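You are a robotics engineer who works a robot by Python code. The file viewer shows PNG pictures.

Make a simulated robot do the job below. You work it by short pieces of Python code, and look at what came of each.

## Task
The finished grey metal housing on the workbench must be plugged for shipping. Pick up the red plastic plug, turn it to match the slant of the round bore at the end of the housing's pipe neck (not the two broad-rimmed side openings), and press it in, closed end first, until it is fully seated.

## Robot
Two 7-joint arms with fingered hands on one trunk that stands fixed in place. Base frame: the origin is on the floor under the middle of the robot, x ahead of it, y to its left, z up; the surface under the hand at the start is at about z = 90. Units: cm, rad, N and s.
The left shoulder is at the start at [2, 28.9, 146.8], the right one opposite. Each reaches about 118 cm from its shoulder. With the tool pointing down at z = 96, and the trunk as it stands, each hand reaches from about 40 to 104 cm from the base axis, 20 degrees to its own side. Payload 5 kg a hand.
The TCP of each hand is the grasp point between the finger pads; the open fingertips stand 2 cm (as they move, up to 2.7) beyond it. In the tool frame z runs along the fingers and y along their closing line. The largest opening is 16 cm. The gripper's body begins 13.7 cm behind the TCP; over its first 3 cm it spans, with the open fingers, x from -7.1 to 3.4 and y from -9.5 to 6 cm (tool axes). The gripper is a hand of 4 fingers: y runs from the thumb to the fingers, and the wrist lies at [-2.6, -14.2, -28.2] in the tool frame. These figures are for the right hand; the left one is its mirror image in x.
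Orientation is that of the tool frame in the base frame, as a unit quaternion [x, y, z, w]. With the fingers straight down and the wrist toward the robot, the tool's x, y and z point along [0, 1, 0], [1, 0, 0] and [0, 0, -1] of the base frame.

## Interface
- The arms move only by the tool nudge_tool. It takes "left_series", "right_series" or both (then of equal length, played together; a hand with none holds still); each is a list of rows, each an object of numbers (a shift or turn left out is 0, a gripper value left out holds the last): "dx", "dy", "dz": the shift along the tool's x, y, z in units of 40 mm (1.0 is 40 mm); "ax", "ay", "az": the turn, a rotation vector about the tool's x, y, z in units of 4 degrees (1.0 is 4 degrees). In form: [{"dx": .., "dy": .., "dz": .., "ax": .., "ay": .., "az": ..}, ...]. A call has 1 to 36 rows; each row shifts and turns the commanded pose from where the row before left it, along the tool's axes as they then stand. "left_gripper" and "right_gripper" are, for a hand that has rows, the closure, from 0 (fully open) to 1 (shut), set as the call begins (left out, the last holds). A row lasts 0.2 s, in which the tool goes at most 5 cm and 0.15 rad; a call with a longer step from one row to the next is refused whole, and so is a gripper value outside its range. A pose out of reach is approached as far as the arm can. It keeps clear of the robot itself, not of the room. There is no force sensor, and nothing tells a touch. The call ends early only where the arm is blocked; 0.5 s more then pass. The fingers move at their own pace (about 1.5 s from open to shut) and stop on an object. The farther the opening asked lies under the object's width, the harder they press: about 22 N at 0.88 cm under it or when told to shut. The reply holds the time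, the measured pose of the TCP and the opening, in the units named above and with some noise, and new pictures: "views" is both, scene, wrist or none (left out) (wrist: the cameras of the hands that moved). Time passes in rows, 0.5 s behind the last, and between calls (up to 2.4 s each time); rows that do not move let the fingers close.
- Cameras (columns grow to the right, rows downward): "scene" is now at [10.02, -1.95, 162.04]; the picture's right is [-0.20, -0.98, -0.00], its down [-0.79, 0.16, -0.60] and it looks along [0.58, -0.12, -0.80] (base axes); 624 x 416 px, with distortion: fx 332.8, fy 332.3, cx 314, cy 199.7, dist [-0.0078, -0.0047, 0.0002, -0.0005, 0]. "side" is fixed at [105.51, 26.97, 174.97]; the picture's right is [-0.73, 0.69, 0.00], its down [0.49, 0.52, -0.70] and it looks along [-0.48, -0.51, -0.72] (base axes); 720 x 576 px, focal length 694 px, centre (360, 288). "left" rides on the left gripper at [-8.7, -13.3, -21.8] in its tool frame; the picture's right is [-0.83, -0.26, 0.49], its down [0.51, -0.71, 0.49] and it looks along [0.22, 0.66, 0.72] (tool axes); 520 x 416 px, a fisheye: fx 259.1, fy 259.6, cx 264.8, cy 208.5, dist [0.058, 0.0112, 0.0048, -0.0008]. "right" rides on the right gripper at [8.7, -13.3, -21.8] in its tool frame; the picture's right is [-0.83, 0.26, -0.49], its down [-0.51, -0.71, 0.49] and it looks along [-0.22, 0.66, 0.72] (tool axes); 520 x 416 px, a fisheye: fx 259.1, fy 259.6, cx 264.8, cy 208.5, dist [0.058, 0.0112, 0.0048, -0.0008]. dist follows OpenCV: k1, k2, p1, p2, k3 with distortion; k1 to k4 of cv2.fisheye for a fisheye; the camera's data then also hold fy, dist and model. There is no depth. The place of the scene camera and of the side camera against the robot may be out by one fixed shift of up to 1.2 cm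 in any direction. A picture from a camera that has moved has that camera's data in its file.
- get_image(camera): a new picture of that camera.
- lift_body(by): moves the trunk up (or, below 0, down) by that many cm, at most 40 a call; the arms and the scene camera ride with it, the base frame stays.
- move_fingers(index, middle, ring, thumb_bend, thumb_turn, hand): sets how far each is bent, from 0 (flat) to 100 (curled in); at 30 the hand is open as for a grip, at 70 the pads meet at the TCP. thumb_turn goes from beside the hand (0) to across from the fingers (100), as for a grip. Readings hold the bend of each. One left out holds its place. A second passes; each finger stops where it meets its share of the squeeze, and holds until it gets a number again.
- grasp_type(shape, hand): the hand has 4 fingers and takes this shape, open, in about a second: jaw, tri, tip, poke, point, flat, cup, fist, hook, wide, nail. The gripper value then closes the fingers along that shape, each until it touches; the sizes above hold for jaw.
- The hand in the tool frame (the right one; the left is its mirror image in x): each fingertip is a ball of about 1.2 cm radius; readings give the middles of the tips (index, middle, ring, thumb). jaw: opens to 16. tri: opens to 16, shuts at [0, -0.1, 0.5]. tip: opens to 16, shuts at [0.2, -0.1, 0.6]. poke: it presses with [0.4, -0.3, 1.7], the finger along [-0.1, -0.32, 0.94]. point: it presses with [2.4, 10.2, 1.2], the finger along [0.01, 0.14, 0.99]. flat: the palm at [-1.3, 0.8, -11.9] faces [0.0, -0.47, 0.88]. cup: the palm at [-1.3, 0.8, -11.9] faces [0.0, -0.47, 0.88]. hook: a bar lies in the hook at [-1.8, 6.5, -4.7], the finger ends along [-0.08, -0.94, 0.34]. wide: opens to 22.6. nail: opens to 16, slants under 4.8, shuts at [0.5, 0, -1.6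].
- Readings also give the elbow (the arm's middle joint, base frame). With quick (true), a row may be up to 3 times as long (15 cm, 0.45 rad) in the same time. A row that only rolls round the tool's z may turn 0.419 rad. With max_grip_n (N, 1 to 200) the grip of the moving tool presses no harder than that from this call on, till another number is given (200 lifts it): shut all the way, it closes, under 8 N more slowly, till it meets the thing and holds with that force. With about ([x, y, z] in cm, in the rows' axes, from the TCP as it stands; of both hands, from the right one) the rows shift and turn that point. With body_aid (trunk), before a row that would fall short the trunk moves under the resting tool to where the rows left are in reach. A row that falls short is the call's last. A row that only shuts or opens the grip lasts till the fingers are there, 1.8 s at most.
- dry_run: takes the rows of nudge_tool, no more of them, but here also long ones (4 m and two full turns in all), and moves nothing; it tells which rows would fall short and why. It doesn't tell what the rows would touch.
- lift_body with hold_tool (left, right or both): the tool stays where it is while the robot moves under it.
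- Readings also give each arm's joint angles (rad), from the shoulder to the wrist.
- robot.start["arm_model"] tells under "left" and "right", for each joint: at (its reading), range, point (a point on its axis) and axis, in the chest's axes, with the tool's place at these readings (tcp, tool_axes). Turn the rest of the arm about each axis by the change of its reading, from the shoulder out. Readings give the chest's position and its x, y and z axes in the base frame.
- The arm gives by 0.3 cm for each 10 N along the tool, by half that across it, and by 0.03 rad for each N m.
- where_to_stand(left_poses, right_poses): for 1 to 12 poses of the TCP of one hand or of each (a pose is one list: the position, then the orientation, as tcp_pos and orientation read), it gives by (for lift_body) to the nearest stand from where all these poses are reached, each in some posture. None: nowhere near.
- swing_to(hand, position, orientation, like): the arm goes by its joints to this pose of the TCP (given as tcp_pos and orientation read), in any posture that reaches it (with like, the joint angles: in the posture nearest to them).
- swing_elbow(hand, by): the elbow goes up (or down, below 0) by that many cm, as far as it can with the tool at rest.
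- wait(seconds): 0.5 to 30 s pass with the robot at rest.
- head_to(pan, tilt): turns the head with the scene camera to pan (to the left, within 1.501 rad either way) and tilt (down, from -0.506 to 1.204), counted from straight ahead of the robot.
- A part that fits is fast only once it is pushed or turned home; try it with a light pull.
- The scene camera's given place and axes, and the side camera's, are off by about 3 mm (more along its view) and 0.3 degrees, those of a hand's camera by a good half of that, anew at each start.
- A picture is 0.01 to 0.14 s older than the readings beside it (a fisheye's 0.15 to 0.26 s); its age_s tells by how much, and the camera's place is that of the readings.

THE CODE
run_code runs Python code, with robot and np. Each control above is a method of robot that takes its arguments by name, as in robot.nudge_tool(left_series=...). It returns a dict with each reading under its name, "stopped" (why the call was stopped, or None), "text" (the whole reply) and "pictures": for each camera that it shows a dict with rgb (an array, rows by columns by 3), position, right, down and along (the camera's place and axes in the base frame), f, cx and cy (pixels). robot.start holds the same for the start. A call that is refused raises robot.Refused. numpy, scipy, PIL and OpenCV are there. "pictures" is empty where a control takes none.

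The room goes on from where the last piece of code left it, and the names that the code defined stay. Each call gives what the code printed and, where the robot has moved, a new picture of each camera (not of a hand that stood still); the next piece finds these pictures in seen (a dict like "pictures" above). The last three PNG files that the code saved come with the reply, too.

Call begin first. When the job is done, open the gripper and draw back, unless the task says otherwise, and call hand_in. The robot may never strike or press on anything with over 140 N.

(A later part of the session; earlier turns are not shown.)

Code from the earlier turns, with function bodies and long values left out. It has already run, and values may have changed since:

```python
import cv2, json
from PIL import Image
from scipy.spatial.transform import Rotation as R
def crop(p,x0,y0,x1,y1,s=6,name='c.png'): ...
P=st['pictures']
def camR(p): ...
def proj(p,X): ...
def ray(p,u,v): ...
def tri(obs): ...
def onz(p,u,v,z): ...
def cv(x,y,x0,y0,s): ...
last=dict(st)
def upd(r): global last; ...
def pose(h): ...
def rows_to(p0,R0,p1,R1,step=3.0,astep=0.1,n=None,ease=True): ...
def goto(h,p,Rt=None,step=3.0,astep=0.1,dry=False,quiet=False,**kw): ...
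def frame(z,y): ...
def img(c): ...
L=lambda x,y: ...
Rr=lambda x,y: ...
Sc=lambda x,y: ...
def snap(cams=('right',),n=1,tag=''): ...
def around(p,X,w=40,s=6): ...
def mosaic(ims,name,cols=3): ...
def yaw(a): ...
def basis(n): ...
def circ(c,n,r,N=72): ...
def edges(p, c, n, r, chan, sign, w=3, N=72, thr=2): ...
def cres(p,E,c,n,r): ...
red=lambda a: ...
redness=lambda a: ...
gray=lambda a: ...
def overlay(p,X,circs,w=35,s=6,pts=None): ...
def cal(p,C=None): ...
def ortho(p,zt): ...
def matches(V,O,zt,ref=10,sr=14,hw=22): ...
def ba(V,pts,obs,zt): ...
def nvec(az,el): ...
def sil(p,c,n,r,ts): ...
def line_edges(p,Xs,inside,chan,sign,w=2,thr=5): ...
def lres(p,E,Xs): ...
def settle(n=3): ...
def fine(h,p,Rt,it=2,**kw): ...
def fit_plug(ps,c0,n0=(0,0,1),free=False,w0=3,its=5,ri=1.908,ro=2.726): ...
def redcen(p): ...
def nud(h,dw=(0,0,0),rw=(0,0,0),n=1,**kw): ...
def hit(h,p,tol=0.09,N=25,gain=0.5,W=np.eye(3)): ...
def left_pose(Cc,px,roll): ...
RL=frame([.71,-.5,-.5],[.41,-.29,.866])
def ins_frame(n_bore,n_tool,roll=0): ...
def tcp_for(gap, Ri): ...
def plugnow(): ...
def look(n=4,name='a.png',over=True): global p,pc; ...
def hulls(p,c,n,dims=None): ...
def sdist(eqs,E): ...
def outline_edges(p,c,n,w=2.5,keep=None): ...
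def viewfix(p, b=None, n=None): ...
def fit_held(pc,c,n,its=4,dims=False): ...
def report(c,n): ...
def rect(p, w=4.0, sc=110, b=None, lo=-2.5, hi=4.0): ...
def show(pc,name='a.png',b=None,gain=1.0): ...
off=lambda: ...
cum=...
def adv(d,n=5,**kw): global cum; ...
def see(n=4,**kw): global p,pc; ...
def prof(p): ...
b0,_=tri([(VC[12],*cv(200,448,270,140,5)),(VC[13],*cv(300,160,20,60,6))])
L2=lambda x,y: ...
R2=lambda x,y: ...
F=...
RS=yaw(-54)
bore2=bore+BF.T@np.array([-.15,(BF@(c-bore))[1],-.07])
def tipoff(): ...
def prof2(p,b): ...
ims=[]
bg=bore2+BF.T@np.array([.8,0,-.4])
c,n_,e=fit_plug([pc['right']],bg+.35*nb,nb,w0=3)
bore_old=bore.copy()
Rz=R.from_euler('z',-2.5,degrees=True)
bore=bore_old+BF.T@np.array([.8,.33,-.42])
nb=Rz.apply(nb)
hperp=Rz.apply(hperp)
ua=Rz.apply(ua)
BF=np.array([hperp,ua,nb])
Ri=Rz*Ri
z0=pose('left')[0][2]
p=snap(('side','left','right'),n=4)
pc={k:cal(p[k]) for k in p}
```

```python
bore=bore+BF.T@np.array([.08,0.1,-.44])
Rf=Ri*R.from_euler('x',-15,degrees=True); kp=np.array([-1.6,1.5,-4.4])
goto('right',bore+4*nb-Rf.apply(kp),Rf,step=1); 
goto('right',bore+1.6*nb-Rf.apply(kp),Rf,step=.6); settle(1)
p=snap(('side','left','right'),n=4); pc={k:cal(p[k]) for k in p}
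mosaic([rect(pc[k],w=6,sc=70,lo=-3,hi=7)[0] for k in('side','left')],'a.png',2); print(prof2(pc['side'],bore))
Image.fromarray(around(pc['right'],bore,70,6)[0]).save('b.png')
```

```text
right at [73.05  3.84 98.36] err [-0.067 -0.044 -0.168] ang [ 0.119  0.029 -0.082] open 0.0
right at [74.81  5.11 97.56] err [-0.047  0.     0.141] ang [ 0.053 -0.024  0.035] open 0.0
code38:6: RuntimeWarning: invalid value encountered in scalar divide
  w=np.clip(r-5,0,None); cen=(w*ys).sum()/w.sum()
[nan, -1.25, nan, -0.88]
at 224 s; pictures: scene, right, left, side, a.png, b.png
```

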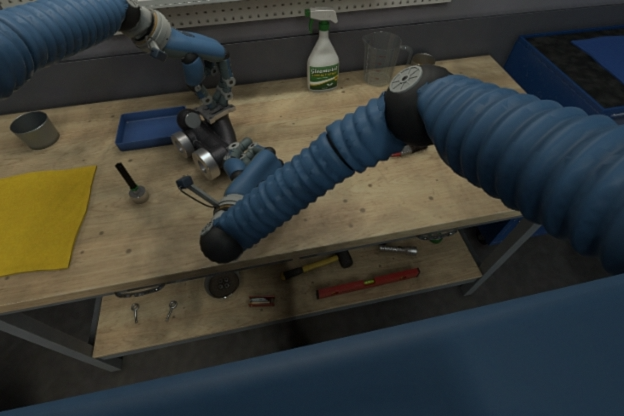

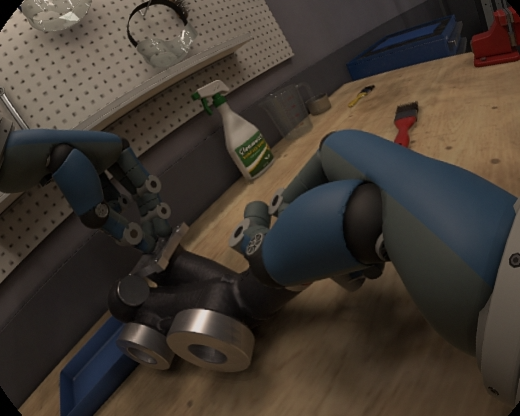

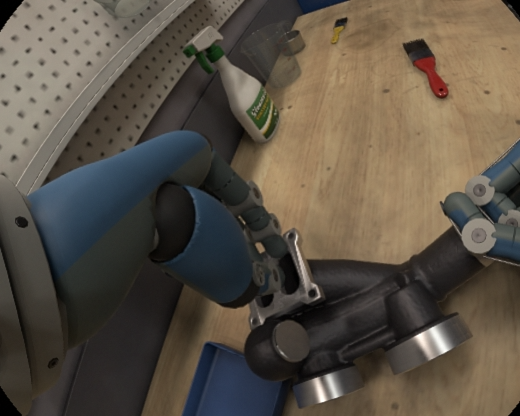

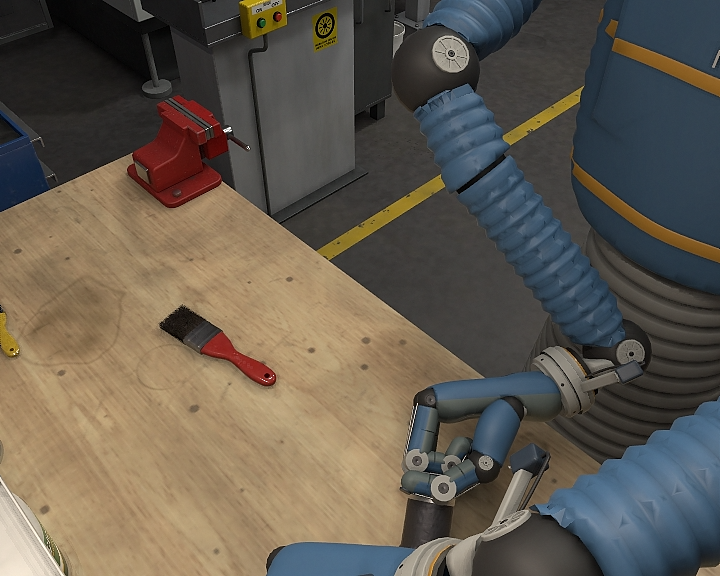

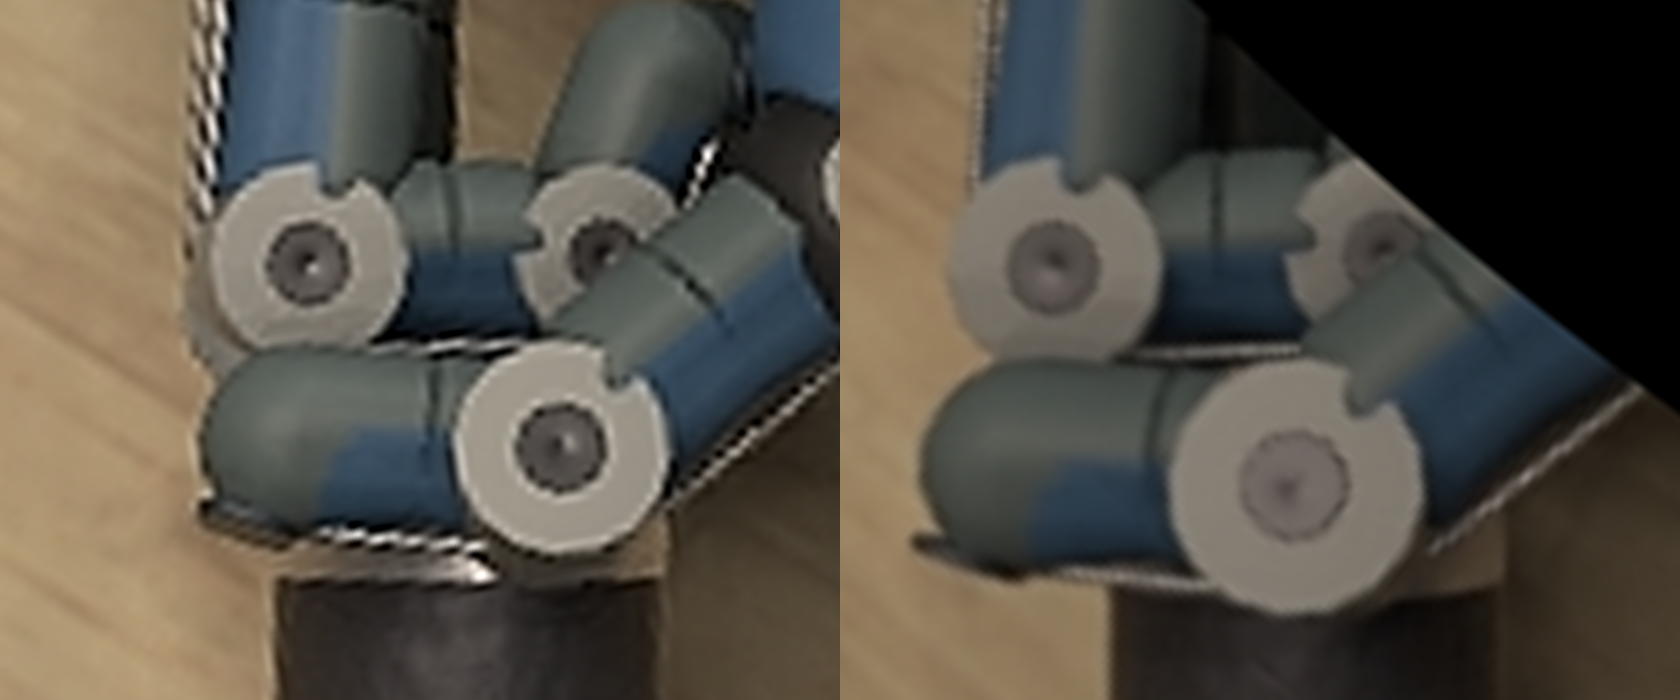

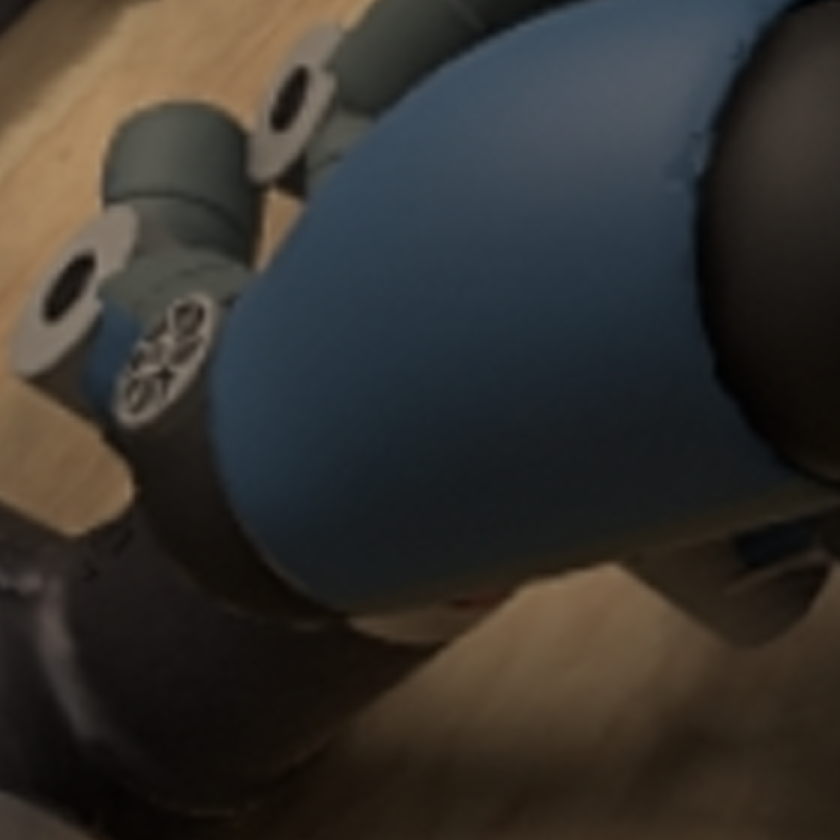

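```python
print(last['text'])
def neck(p,b):
    im,g,xs,ys=rect(p,sc=50,lo=-4,hi=1,b=b,w=5); a=gray(im.astype(float))
    r=a[(ys<-2.2)&(ys>-3.5)].mean(0); gr=np.gradient(r); xl=xs[np.argmin(gr)]; xr=xs[np.argmax(gr*(xs>0))]; xc=(xl+xr)/2
    out=[]
    for o in(-1.8,1.8):
        col=a[:,abs(xs-xc-o)<.4].mean(1); k=ys<-.4; out.append(ys[k][np.argmin(np.gradient(col)[k])])
    return np.array([xc,np.mean(out)+.99,np.degrees((out[0]-out[1])/3.6)]).round(2)
print(neck(pc['side'],bore))
nud('right',5*nb,n=7); settle(1)
for i in range(3):
    q=cal(snap(('side',),n=2)['side']); print(neck(q,bore),pose('left')[0],last['left_fingertips']); upd(robot.wait(seconds=1.5))
p=snap(('side','left','right'),n=4); pc={k:cal(p[k]) for k in p}; show(pc)
```

```text
t: 223.4
left_tcp_pos: [92.83, 9.69, 102.94]
left_orientation: [0.951, 0.308, 0.0, -0.005]
left_opening: 0.54
left_shape: tri
left_bend: [69.0, 69.0, 95.0, 68.0, 100.0]
left_fingertips: [[-1.51, 1.42, 0.59], [1.66, 1.35, 0.62], [4.45, -1.13, -8.73], [0.0, -1.54, 0.36]]
left_joint angles: [1.461, 0.14, 1.285, 0.469, -0.874, -0.85, -0.857]
left_elbow: [46.14, 31.73, 140.81]
right_tcp_pos: [74.78, 5.11, 97.52]
right_orientation: [0.83, 0.195, 0.519, -0.053]
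right_opening: 0.0
right_shape: fist
right_bend: [100.0, 100.0, 100.0, 84.0, 83.0]
right_fingertips: [[0.95, -0.82, -9.1], [-1.68, -1.15, -9.04], [-4.5, -1.66, -9.85], [3.52, 2.66, -2.97]]
right_joint angles: [1.279, -0.049, 0.934, 1.445, 0.236, 1.733, 0.353]
right_elbow: [43.68, -23.84, 131.95]
trunk travel left (down, up): [-47.0, 22.0]
chest position: [1.07, 0.24, 146.65]
chest axes: [[1.0, 0.0001, -0.0074], [-0.0001, 1.0, -0.0012], [0.0074, 0.0012, 1.0]]
head pan, tilt: [-0.204, 0.925]
[0.66 0.25 1.91]
[ 0.92 -0.42 -1.59] [ 92.84   9.64 102.81] [[-1.46, 1.51, 0.63], [1.66, 1.35, 0.62], [4.45, -1.13, -8.73], [-0.03, -1.86, 0.51]]
[ 1.22 -0.48 -0.95] [ 92.76   9.71 102.8 ] [[-1.48, 1.11, 0.54], [1.66, 1.35, 0.62], [4.45, -1.13, -8.73], [-0.01, -1.71, 0.49]]
[ 1.23 -0.49 -1.91] [ 92.76   9.59 102.85] [[-1.51, 1.66, 0.66], [1.66, 1.35, 0.62], [4.45, -1.13, -8.73], [0.1, -1.75, 0.55]]
side picture right = [ 1.    -0.002  0.   ]
left picture right = [ 0.975 -0.222  0.   ]
at 234 s; pictures: scene, right, left, side, a.png
```

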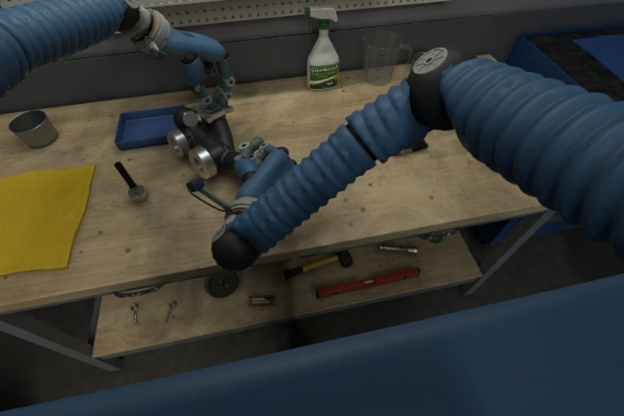

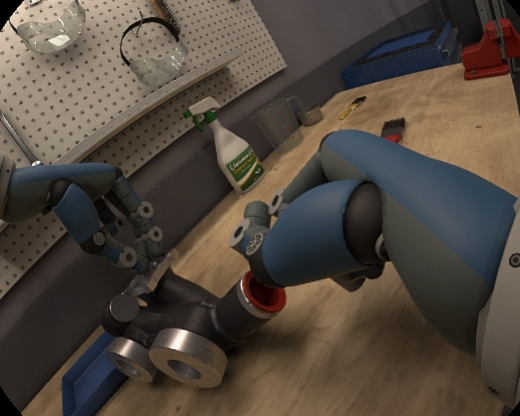

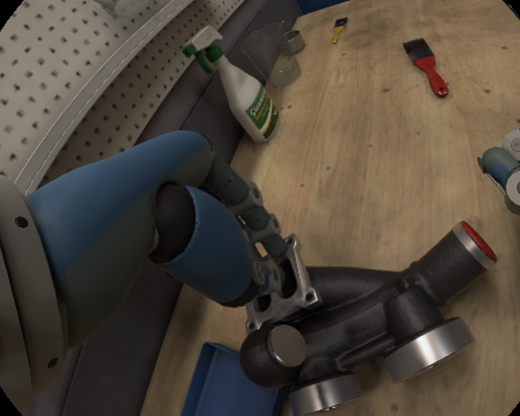

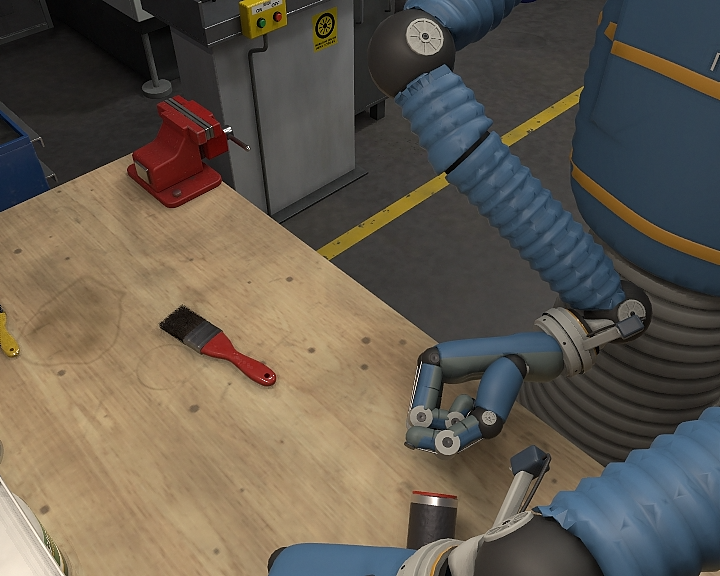

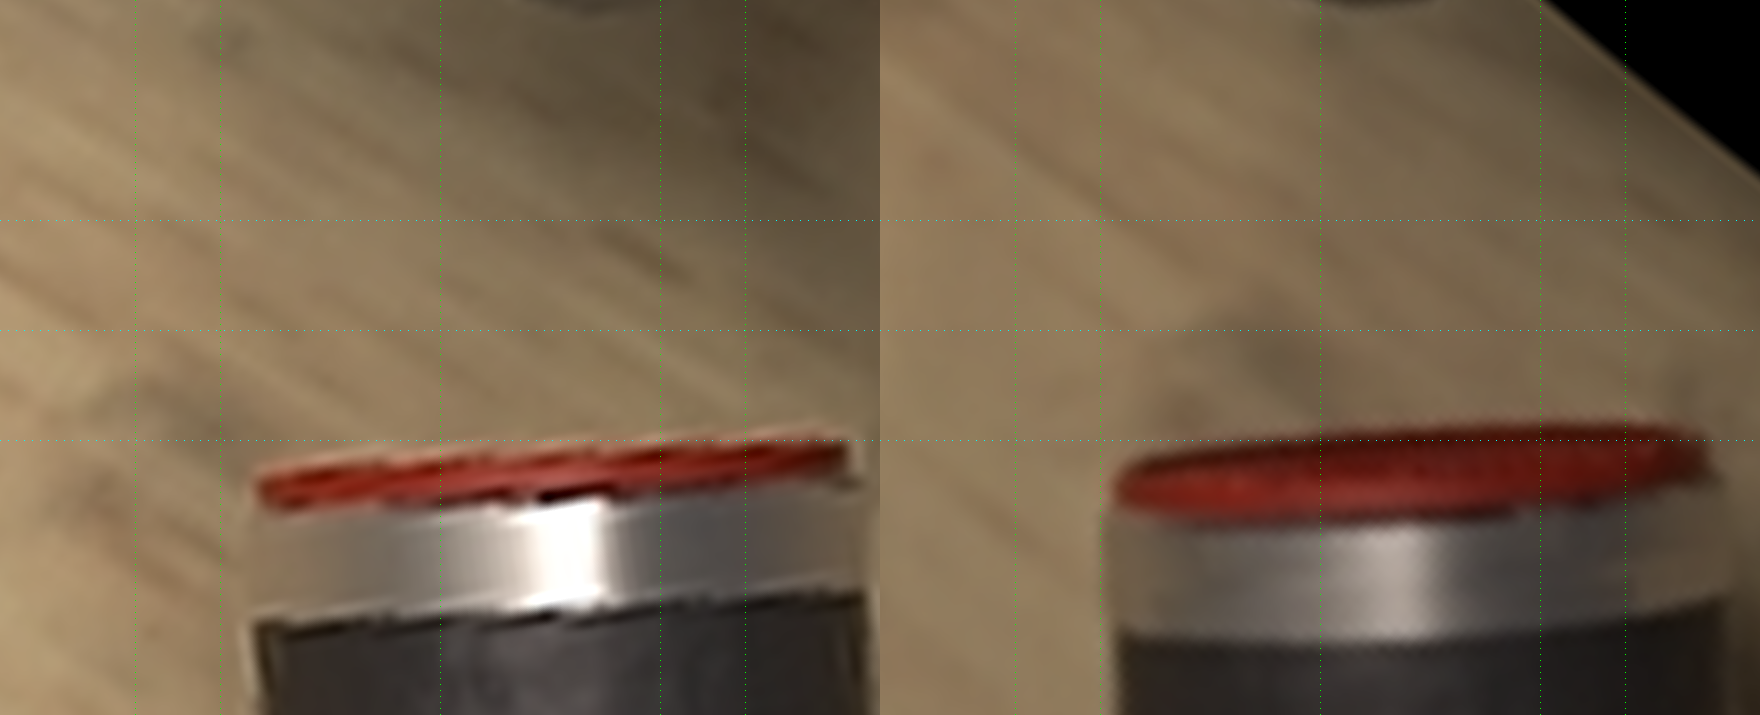

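```python
nud('left',[0,0,3],n=2); nud('left',[-2,3,6],n=3); settle(1)
nud('right',6*nb+np.array([0,0,3]),n=5); settle(2)
p=snap(('side','left','right','scene'),n=4); pc={k:cal(p[k]) for k in p}
mosaic([overlay(pc[k],F.mean(0),[F,[b0]],w=90,s=5) for k in('left','right')],'a.png')
mosaic([cv2.resize(q['rgb'][80:200,100:300],None,fx=4,fy=4,interpolation=cv2.INTER_CUBIC) for q in(P['scene'],p['scene'])],'b.png')
print(neck(pc['side'],bore))
```

```text
[ 3.24  0.22 -8.59]
at 242 s; pictures: scene, right, left, side, a.png, b.png
```

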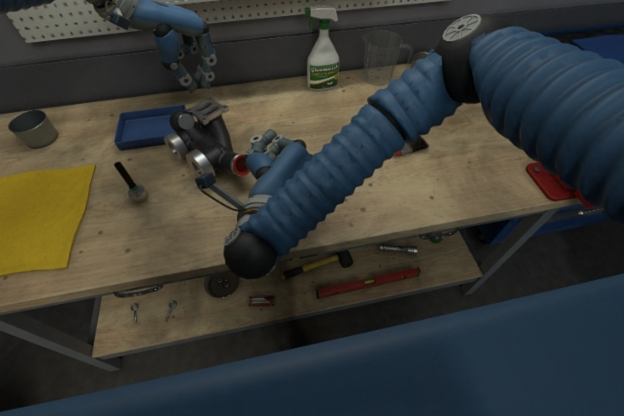

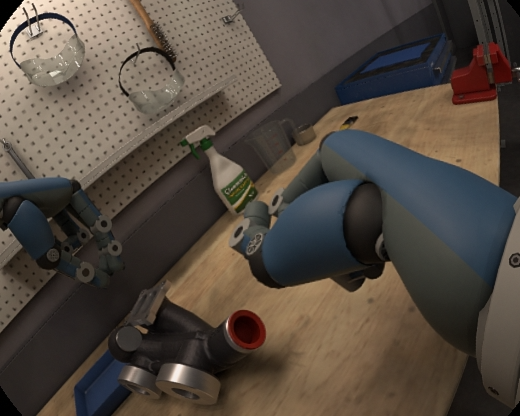

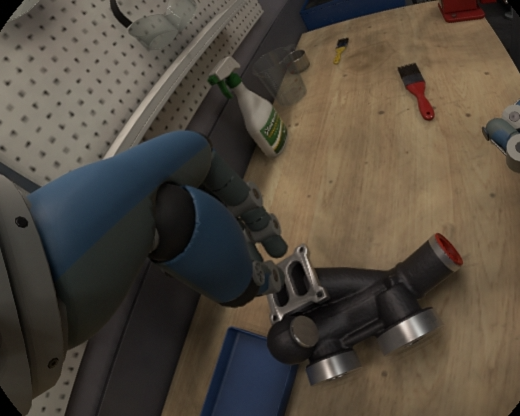

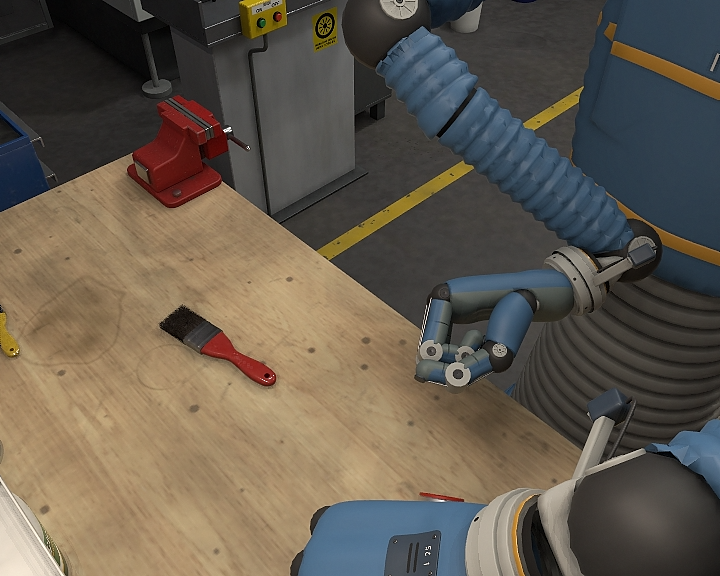

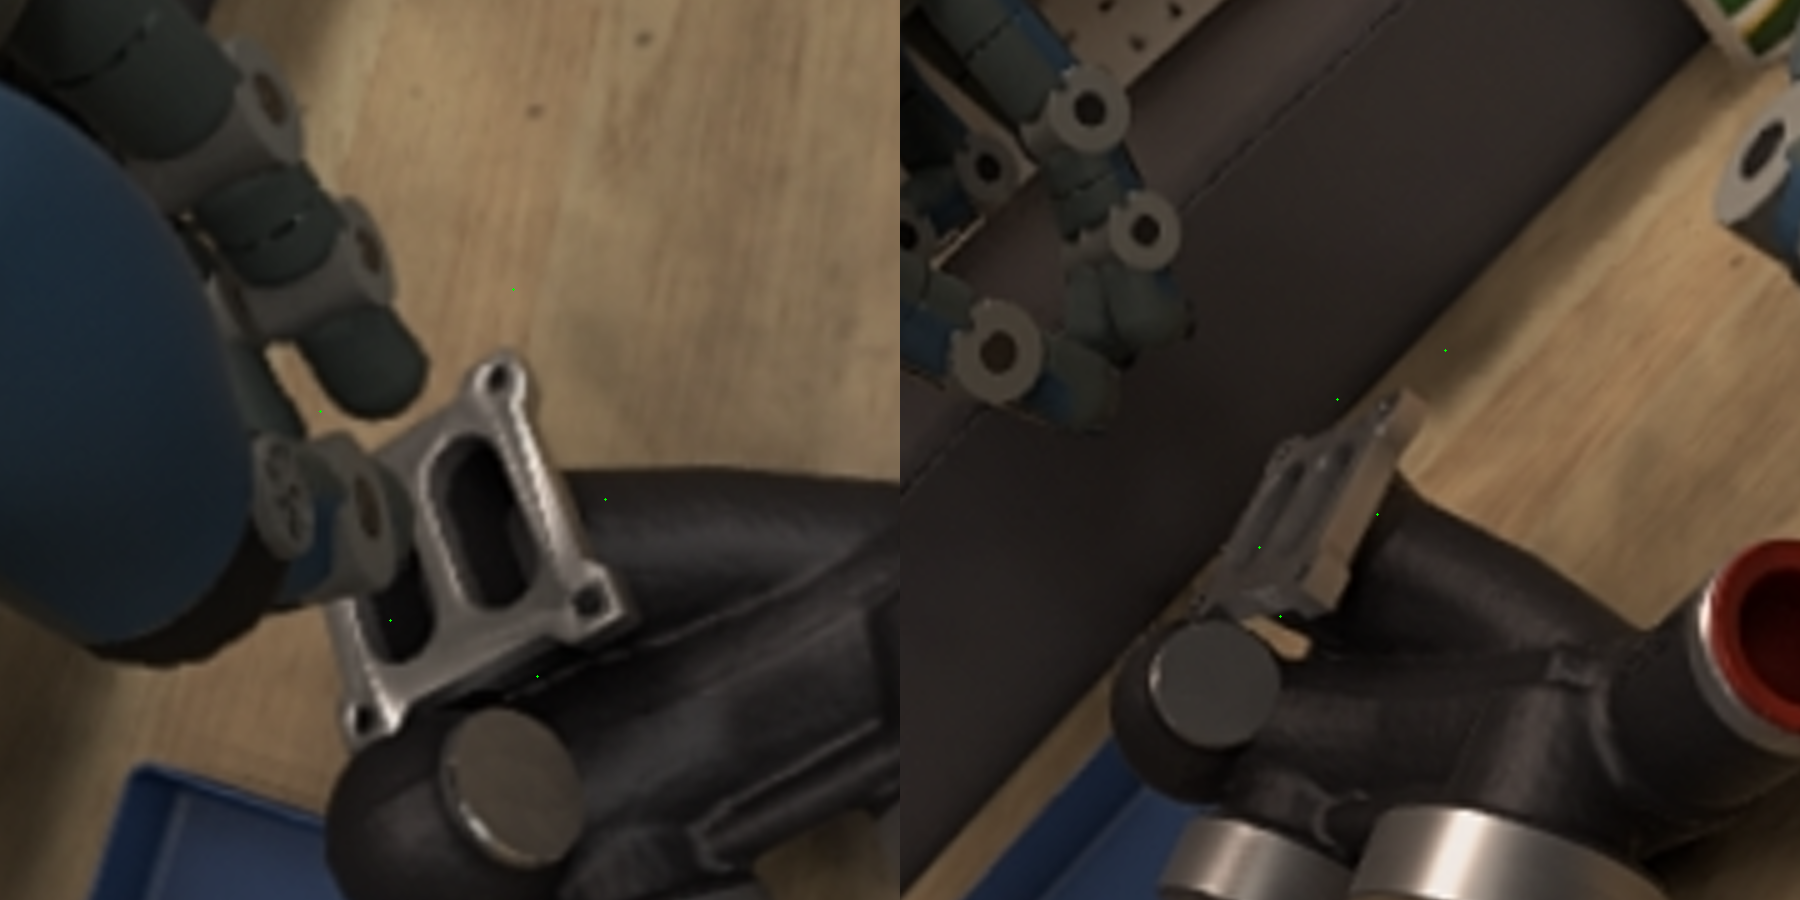

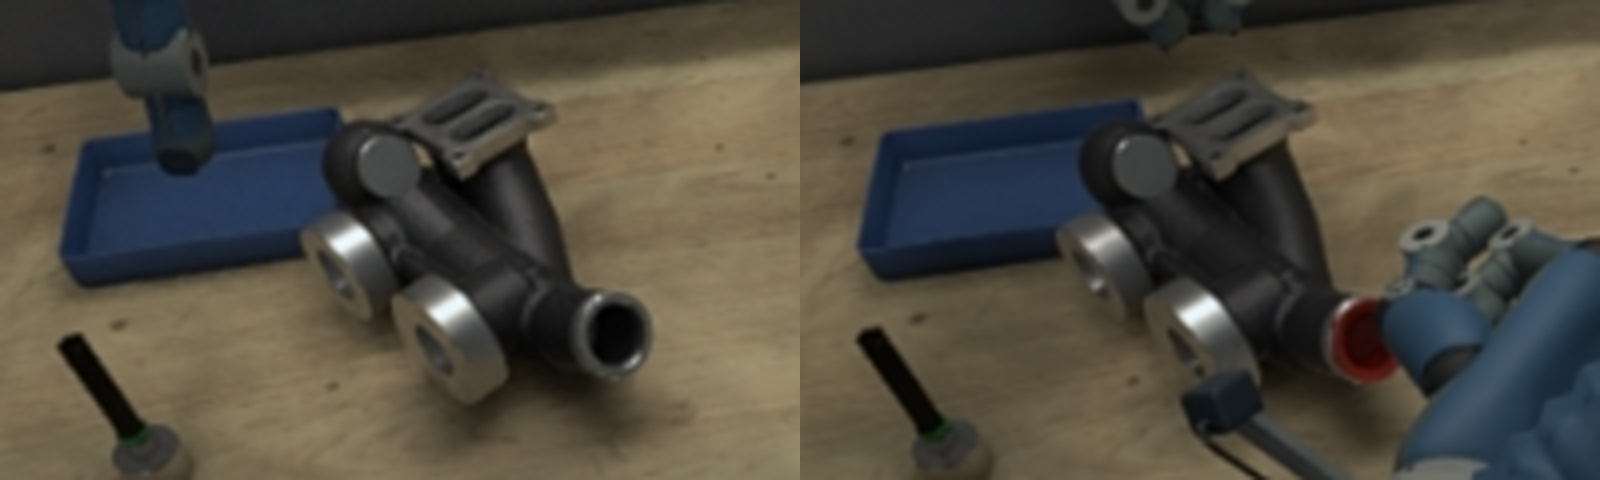

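```python
q=pc['left']; _,(x0,y0,s)=around(q,F.mean(0),90,5)
Fn=np.array([onz(q,*cv(*uv,x0,y0,s),z) for uv,z in(((588,601),F[0,2]),((498,377),F[1,2]),((365,717),F[3,2]),((512,785),b0[2]))])
print(Fn-np.r_[F[[0,1,3]],[b0]])
goto('left',[78,27,114],yaw(-40)); settle(2)
p=snap(('side','left','right'),n=4); pc={k:cal(p[k]) for k in p}
c0=bore+BF.T@np.array([2.6,0,-.3]); 
def redc(q,X,r=45):
    a=q['rgb'].astype(float); m=(a[...,0]>1.9*a[...,1])&(a[...,0]>30); u,v=proj(q,X)[0]; yy,xx=np.nonzero(m); k=np.hypot(xx-u,yy-v)<r
    return xx[k].mean(),yy[k].mean()
c,e=tri([(pc[k],*redc(pc[k],c0)) for k in pc]); print(c,e,'shift',c-.25*nb-bore_old)
show(pc,b=c-.25*nb)
```

```text
[[-0.159  2.762  0.   ]
 [-0.213  2.747  0.   ]
 [-0.063  2.774  0.   ]
 [-0.066  2.909  0.   ]]
left at [ 78.35  27.03 114.05] err [0.35 0.03 0.05] ang [-0.609  0.222 -0.055] open 0.47
[71.602  4.812 97.522] [0.06, 0.06, 0.11] shift [-0.273  3.405 -0.044]
side picture right = [ 1.     0.021 -0.   ]
left picture right = [ 0.83  -0.558 -0.   ]
at 244 s; pictures: scene, left, side, a.png
```

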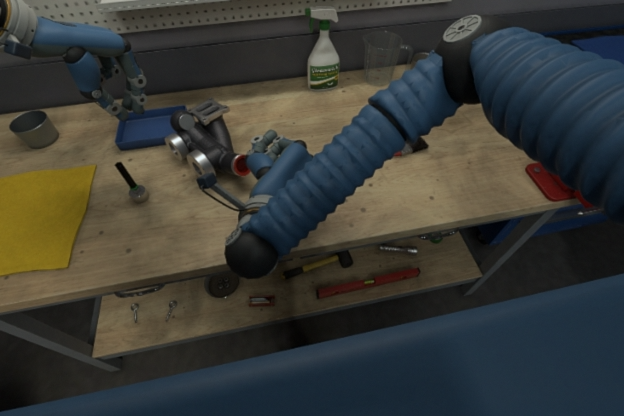

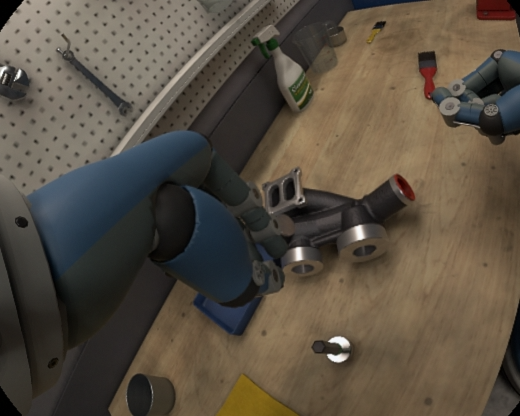

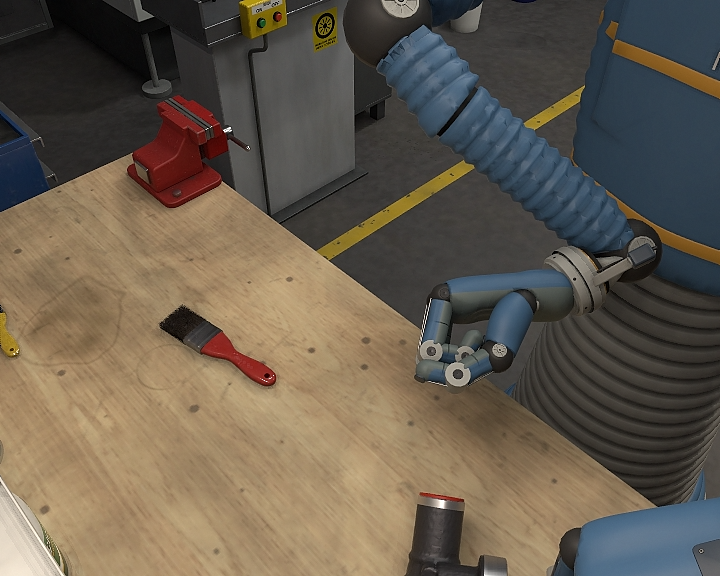

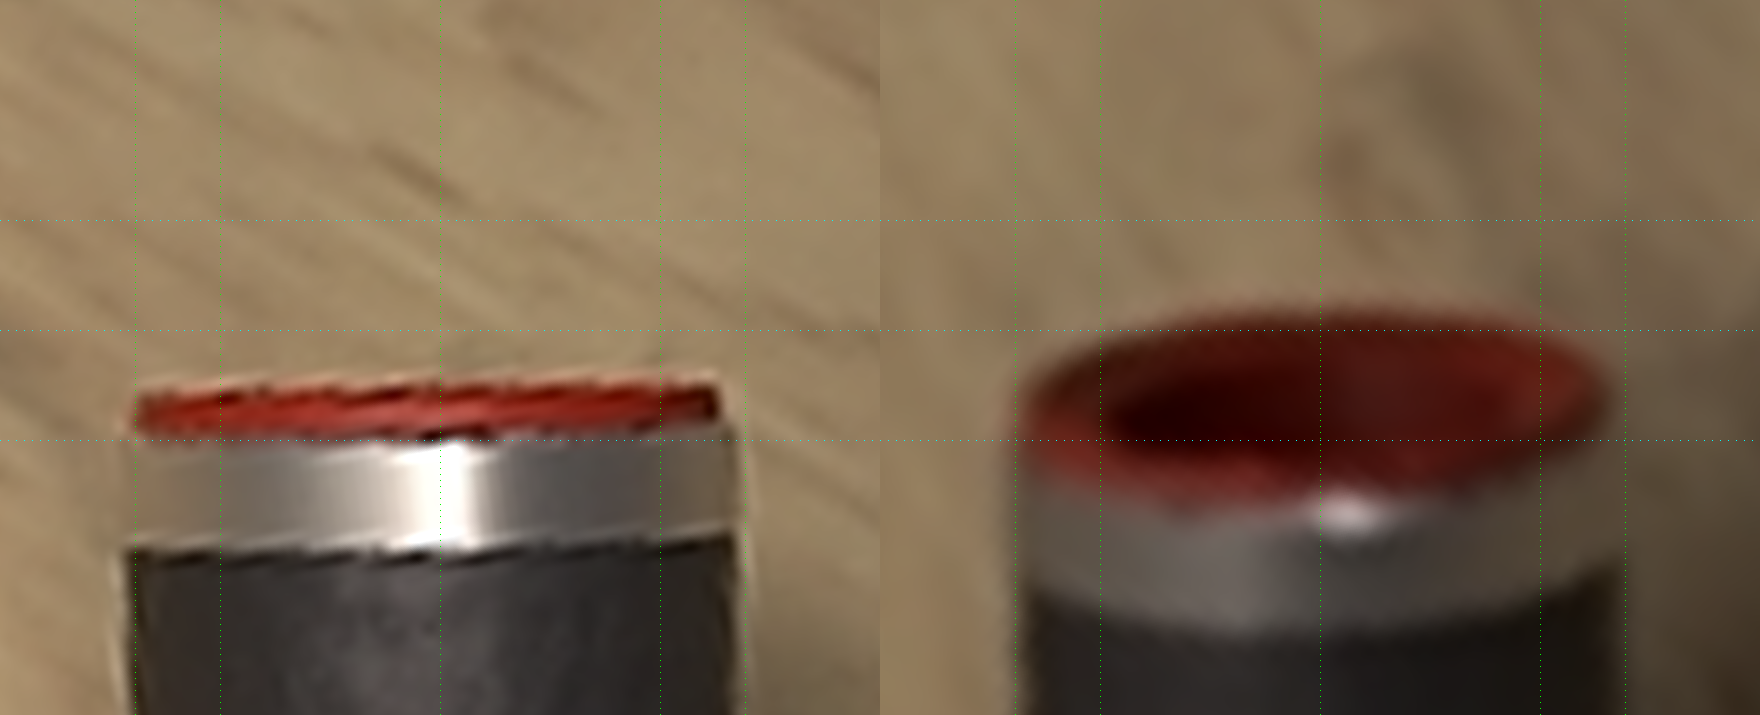

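```python
Rz=R.from_euler('z',1.2,degrees=True); nb=Rz.apply(nb); hperp=Rz.apply(hperp); ua=Rz.apply(ua); BF=np.array([hperp,ua,nb]); Ri=Rz*Ri
bore=c-.25*nb+BF.T@np.array([-.12,0,.02]); sh=np.array([-.1,2.8,0])
def seg(a,b,r,n=6): return [(np.array(a)+(np.array(b)-np.array(a))*t,r) for t in np.linspace(0,1,n)]
HS=seg(bore,bore-8*nb,2.9)+seg(bore-8*nb,b0+sh+[2,2,-3],3.3)+[(b0+sh,2.6)]+[(f+sh,1.2) for f in F]+[(F.mean(0)+sh-[0,0,2.5],4.5)]+seg(bore-8*nb,F.mean(0)+sh-[0,0,5],3.2)+[(np.array([75.5,13.5,94.5]),5),(np.array([84,21,93.5]),4),(np.array([72.4,33.5,95]),6)]
HC=np.array([h[0] for h in HS]); HR=np.array([h[1] for h in HS])
hand=[((0,0,0),3),((0,4,-4),3.5),((3,4,-5),3),((1.5,4,-12),5),((0,-4,-4),2.5),((-1,-6,-10),3.5),((1.5,-3,-16),5.5),((2,-9,-21),5.5),((2.6,-14.2,-28.2),5.5),((-8.7,-13.3,-21.8),2.8)]
HP=np.array([h[0] for h in hand],float); HPR=np.array([h[1] for h in hand])
def clear(t,Rt):
    X=t+Rt.apply(HP); return min((np.linalg.norm(X[:,None]-HC[None],axis=2)-HPR[:,None]-HR[None]).min(),(X[:,2]-HPR-90).min())
out=[]
for phi in range(10,100,10):
  for d in(11,13,15):
    for px in[(470,270),(475,200),(460,130),(440,330)]:
      for roll in range(-60,130,15):
        Cc=bore+.1*nb+d*(np.cos(np.radians(phi))*hperp+np.sin(np.radians(phi))*ua)
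        t,Rt=left_pose(Cc,px,roll); cl=clear(t,Rt)
        if cl>2.5: out.append((d,np.degrees((RL.inv()*Rt).magnitude()),phi,px,roll,cl,t,Rt))
out.sort(key=lambda o:o[0]*8+o[1])
for o in out[:12]: print(o[0],round(o[1]),o[2:5],round(o[5],1),o[6].round(0),(o[6]+o[7].apply([2.6,-14.2,-28.2])).round(0),o[7].apply([0,.61,.79]).round(2))
```

```text
11 27 (30, (470, 270), 60) 2.9 [ 89.  -3. 105.] [ 73.  25. 108.] [ 0.53 -0.84  0.12]
11 31 (40, (440, 330), 45) 2.6 [ 88.  -6. 102.] [ 77.  23. 107.] [ 0.41 -0.91  0.03]
11 34 (30, (440, 330), 60) 2.9 [ 86.  -6. 107.] [ 75.  24. 107.] [ 0.36 -0.91  0.19]
11 35 (40, (470, 270), 60) 3.3 [ 89.  -5. 103.] [ 76.  23. 111.] [ 0.43 -0.9  -0.03]
11 36 (10, (475, 200), 75) 2.7 [ 88.   4. 111.] [ 65.  25. 106.] [ 0.66 -0.66  0.35]
11 36 (50, (470, 270), 45) 3.0 [90. -5. 98.] [ 78.  21. 111.] [ 0.44 -0.87 -0.21]
11 37 (20, (470, 270), 75) 2.8 [ 86.  -2. 110.] [ 70.  25. 107.] [ 0.46 -0.84  0.29]
11 37 (20, (475, 200), 75) 2.8 [ 89.   1. 109.] [ 68.  24. 109.] [ 0.62 -0.75  0.21]
11 40 (10, (460, 130), 75) 2.7 [ 90.   7. 109.] [ 64.  24. 107.] [ 0.79 -0.56  0.24]
11 41 (30, (470, 270), 75) 2.9 [ 86.  -5. 108.] [ 73.  23. 110.] [ 0.39 -0.91  0.14]
11 41 (40, (440, 330), 60) 3.3 [ 85.  -9. 104.] [ 78.  22. 109.] [ 0.26 -0.96  0.05]
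11 42 (30, (475, 200), 75) 2.9 [ 89.  -2. 107.] [ 70.  23. 111.] [ 0.55 -0.83  0.06]
at 244 s; pictures: none, as the robot has not moved
```

```python
goto('right',[60,-14,110],Ri)
Cc=bore+.1*nb+12*(np.cos(np.radians(32))*hperp+np.sin(np.radians(32))*ua)
tC,RC=left_pose(Cc,(470,265),63); print(tC,clear(tC,RC))
r=goto('left',tC+[0,0,9],RC,dry=True)
if 'every row' in r['text']:
    goto('left',tC+[0,0,9],RC)
    r=goto('left',tC,RC,dry=True)
    if 'every row' in r['text']: goto('left',tC,RC,step=1)
settle(2); print(last['left_elbow'])
p=snap(('left',),n=6); q=cal(p['left'])
Image.fromarray(rect(q,w=3.5,sc=200,lo=-1.8,hi=1.5)[0]).save('a.png'); print(BF@(q['position']-bore))
```

```text
right at [ 59.87 -14.15 110.14] err [-0.13 -0.15  0.14] ang [0.496 0.051 0.225] open 0.0
[ 88.506  -2.702 105.891] 3.6133281984736136
every row is in reach
left fingertips at the last pose, as now bent (base frame): [[88.0, -4.7, 115.1], [90.4, -3.1, 116.3], [87.0, 5.6, 120.0], [89.0, -2.0, 113.4]]
left at [ 88.64  -2.58 114.89] err [ 0.134  0.122 -0.001] ang [ 0.048 -0.386 -0.405] open 0.47
every row is in reach
left fingertips at the last pose, as now bent (base frame): [[88.0, -4.8, 106.1], [90.3, -3.2, 107.3], [86.9, 5.5, 111.0], [89.0, -2.1, 104.4]]
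left at [ 88.82  -2.67 106.01] err [0.314 0.032 0.119] ang [ 0.369  0.316 -0.088] open 0.47
[34.52, 40.41, 118.29]
[10.074  6.62   0.29 ]
at 254 s; pictures: scene, right, left, side, a.png
```

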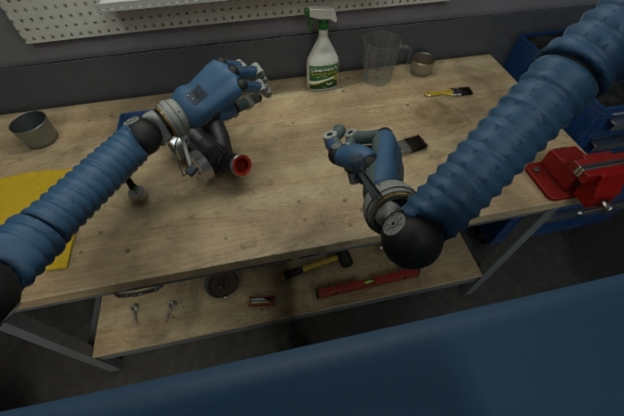

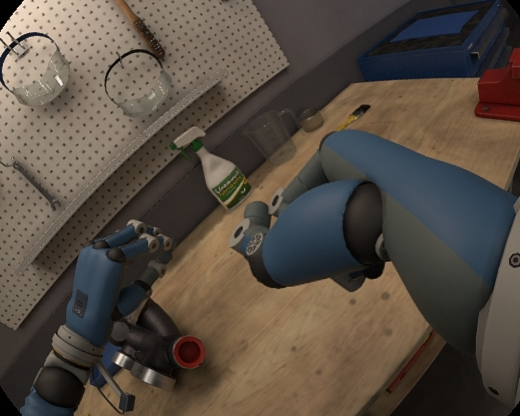

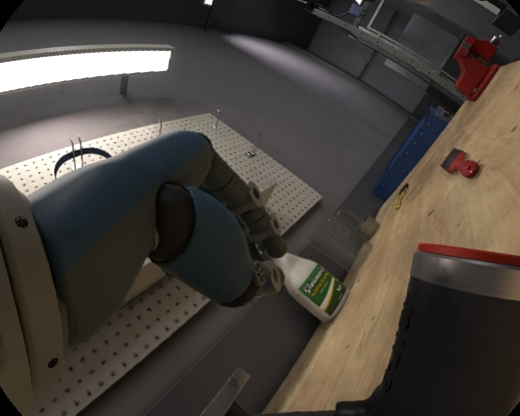

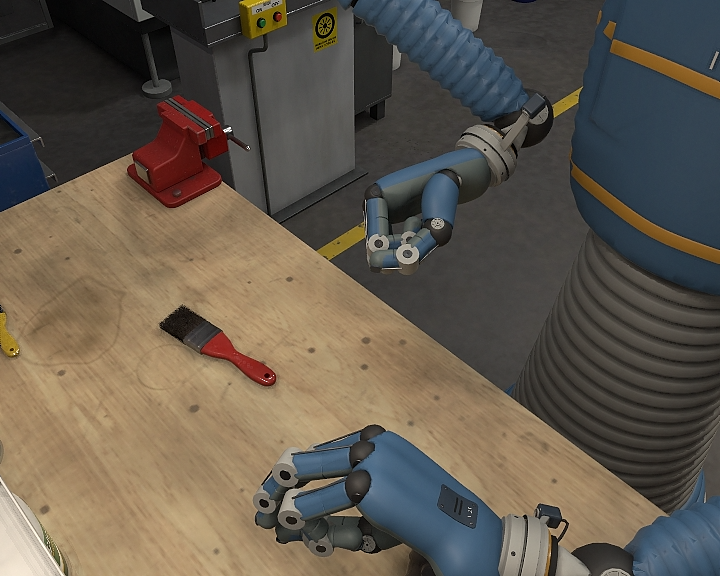

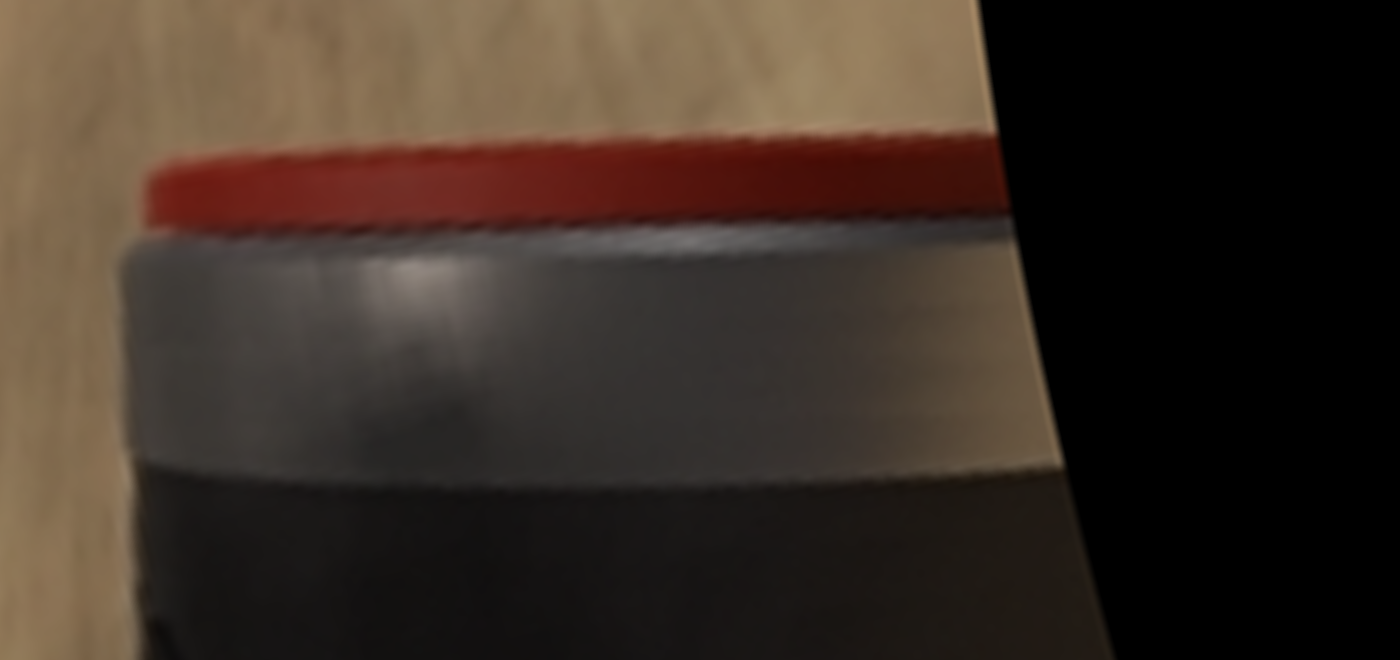

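```python
ims=[]
for dn in(0.05,-.35):
    Cc=bore+dn*nb+13*(np.cos(np.radians(30))*hperp+np.sin(np.radians(30))*ua)
    tC,RC=left_pose(Cc,(440,300),66); print(tC,clear(tC,RC))
    if clear(tC,RC)>2.5:
        goto('left',tC,RC,step=1,astep=.05); settle(2)
        q=cal(snap(('left',),n=6)['left']); print(BF@(q['position']-bore))
        ims.append(np.clip(rect(q,w=3.5,sc=200,lo=-1.4,hi=1.2)[0]*1.4,0,255).astype(np.uint8))
if ims: mosaic(ims,'a.png',1)
```

```text
[ 84.697  -4.858 106.774] 4.186930334399332
left at [ 84.51  -5.07 106.62] err [-0.187 -0.212 -0.154] ang [-0.173  0.311  0.195] open 0.47
[11.219  6.286  0.237]
[ 84.355  -5.084 106.994] 3.904352882283227
left at [ 84.28  -5.05 107.02] err [-0.075  0.034  0.026] ang [-0.07  -0.23  -0.166] open 0.47
[11.517  6.655 -0.015]
at 258 s; pictures: scene, left, side, a.png
```

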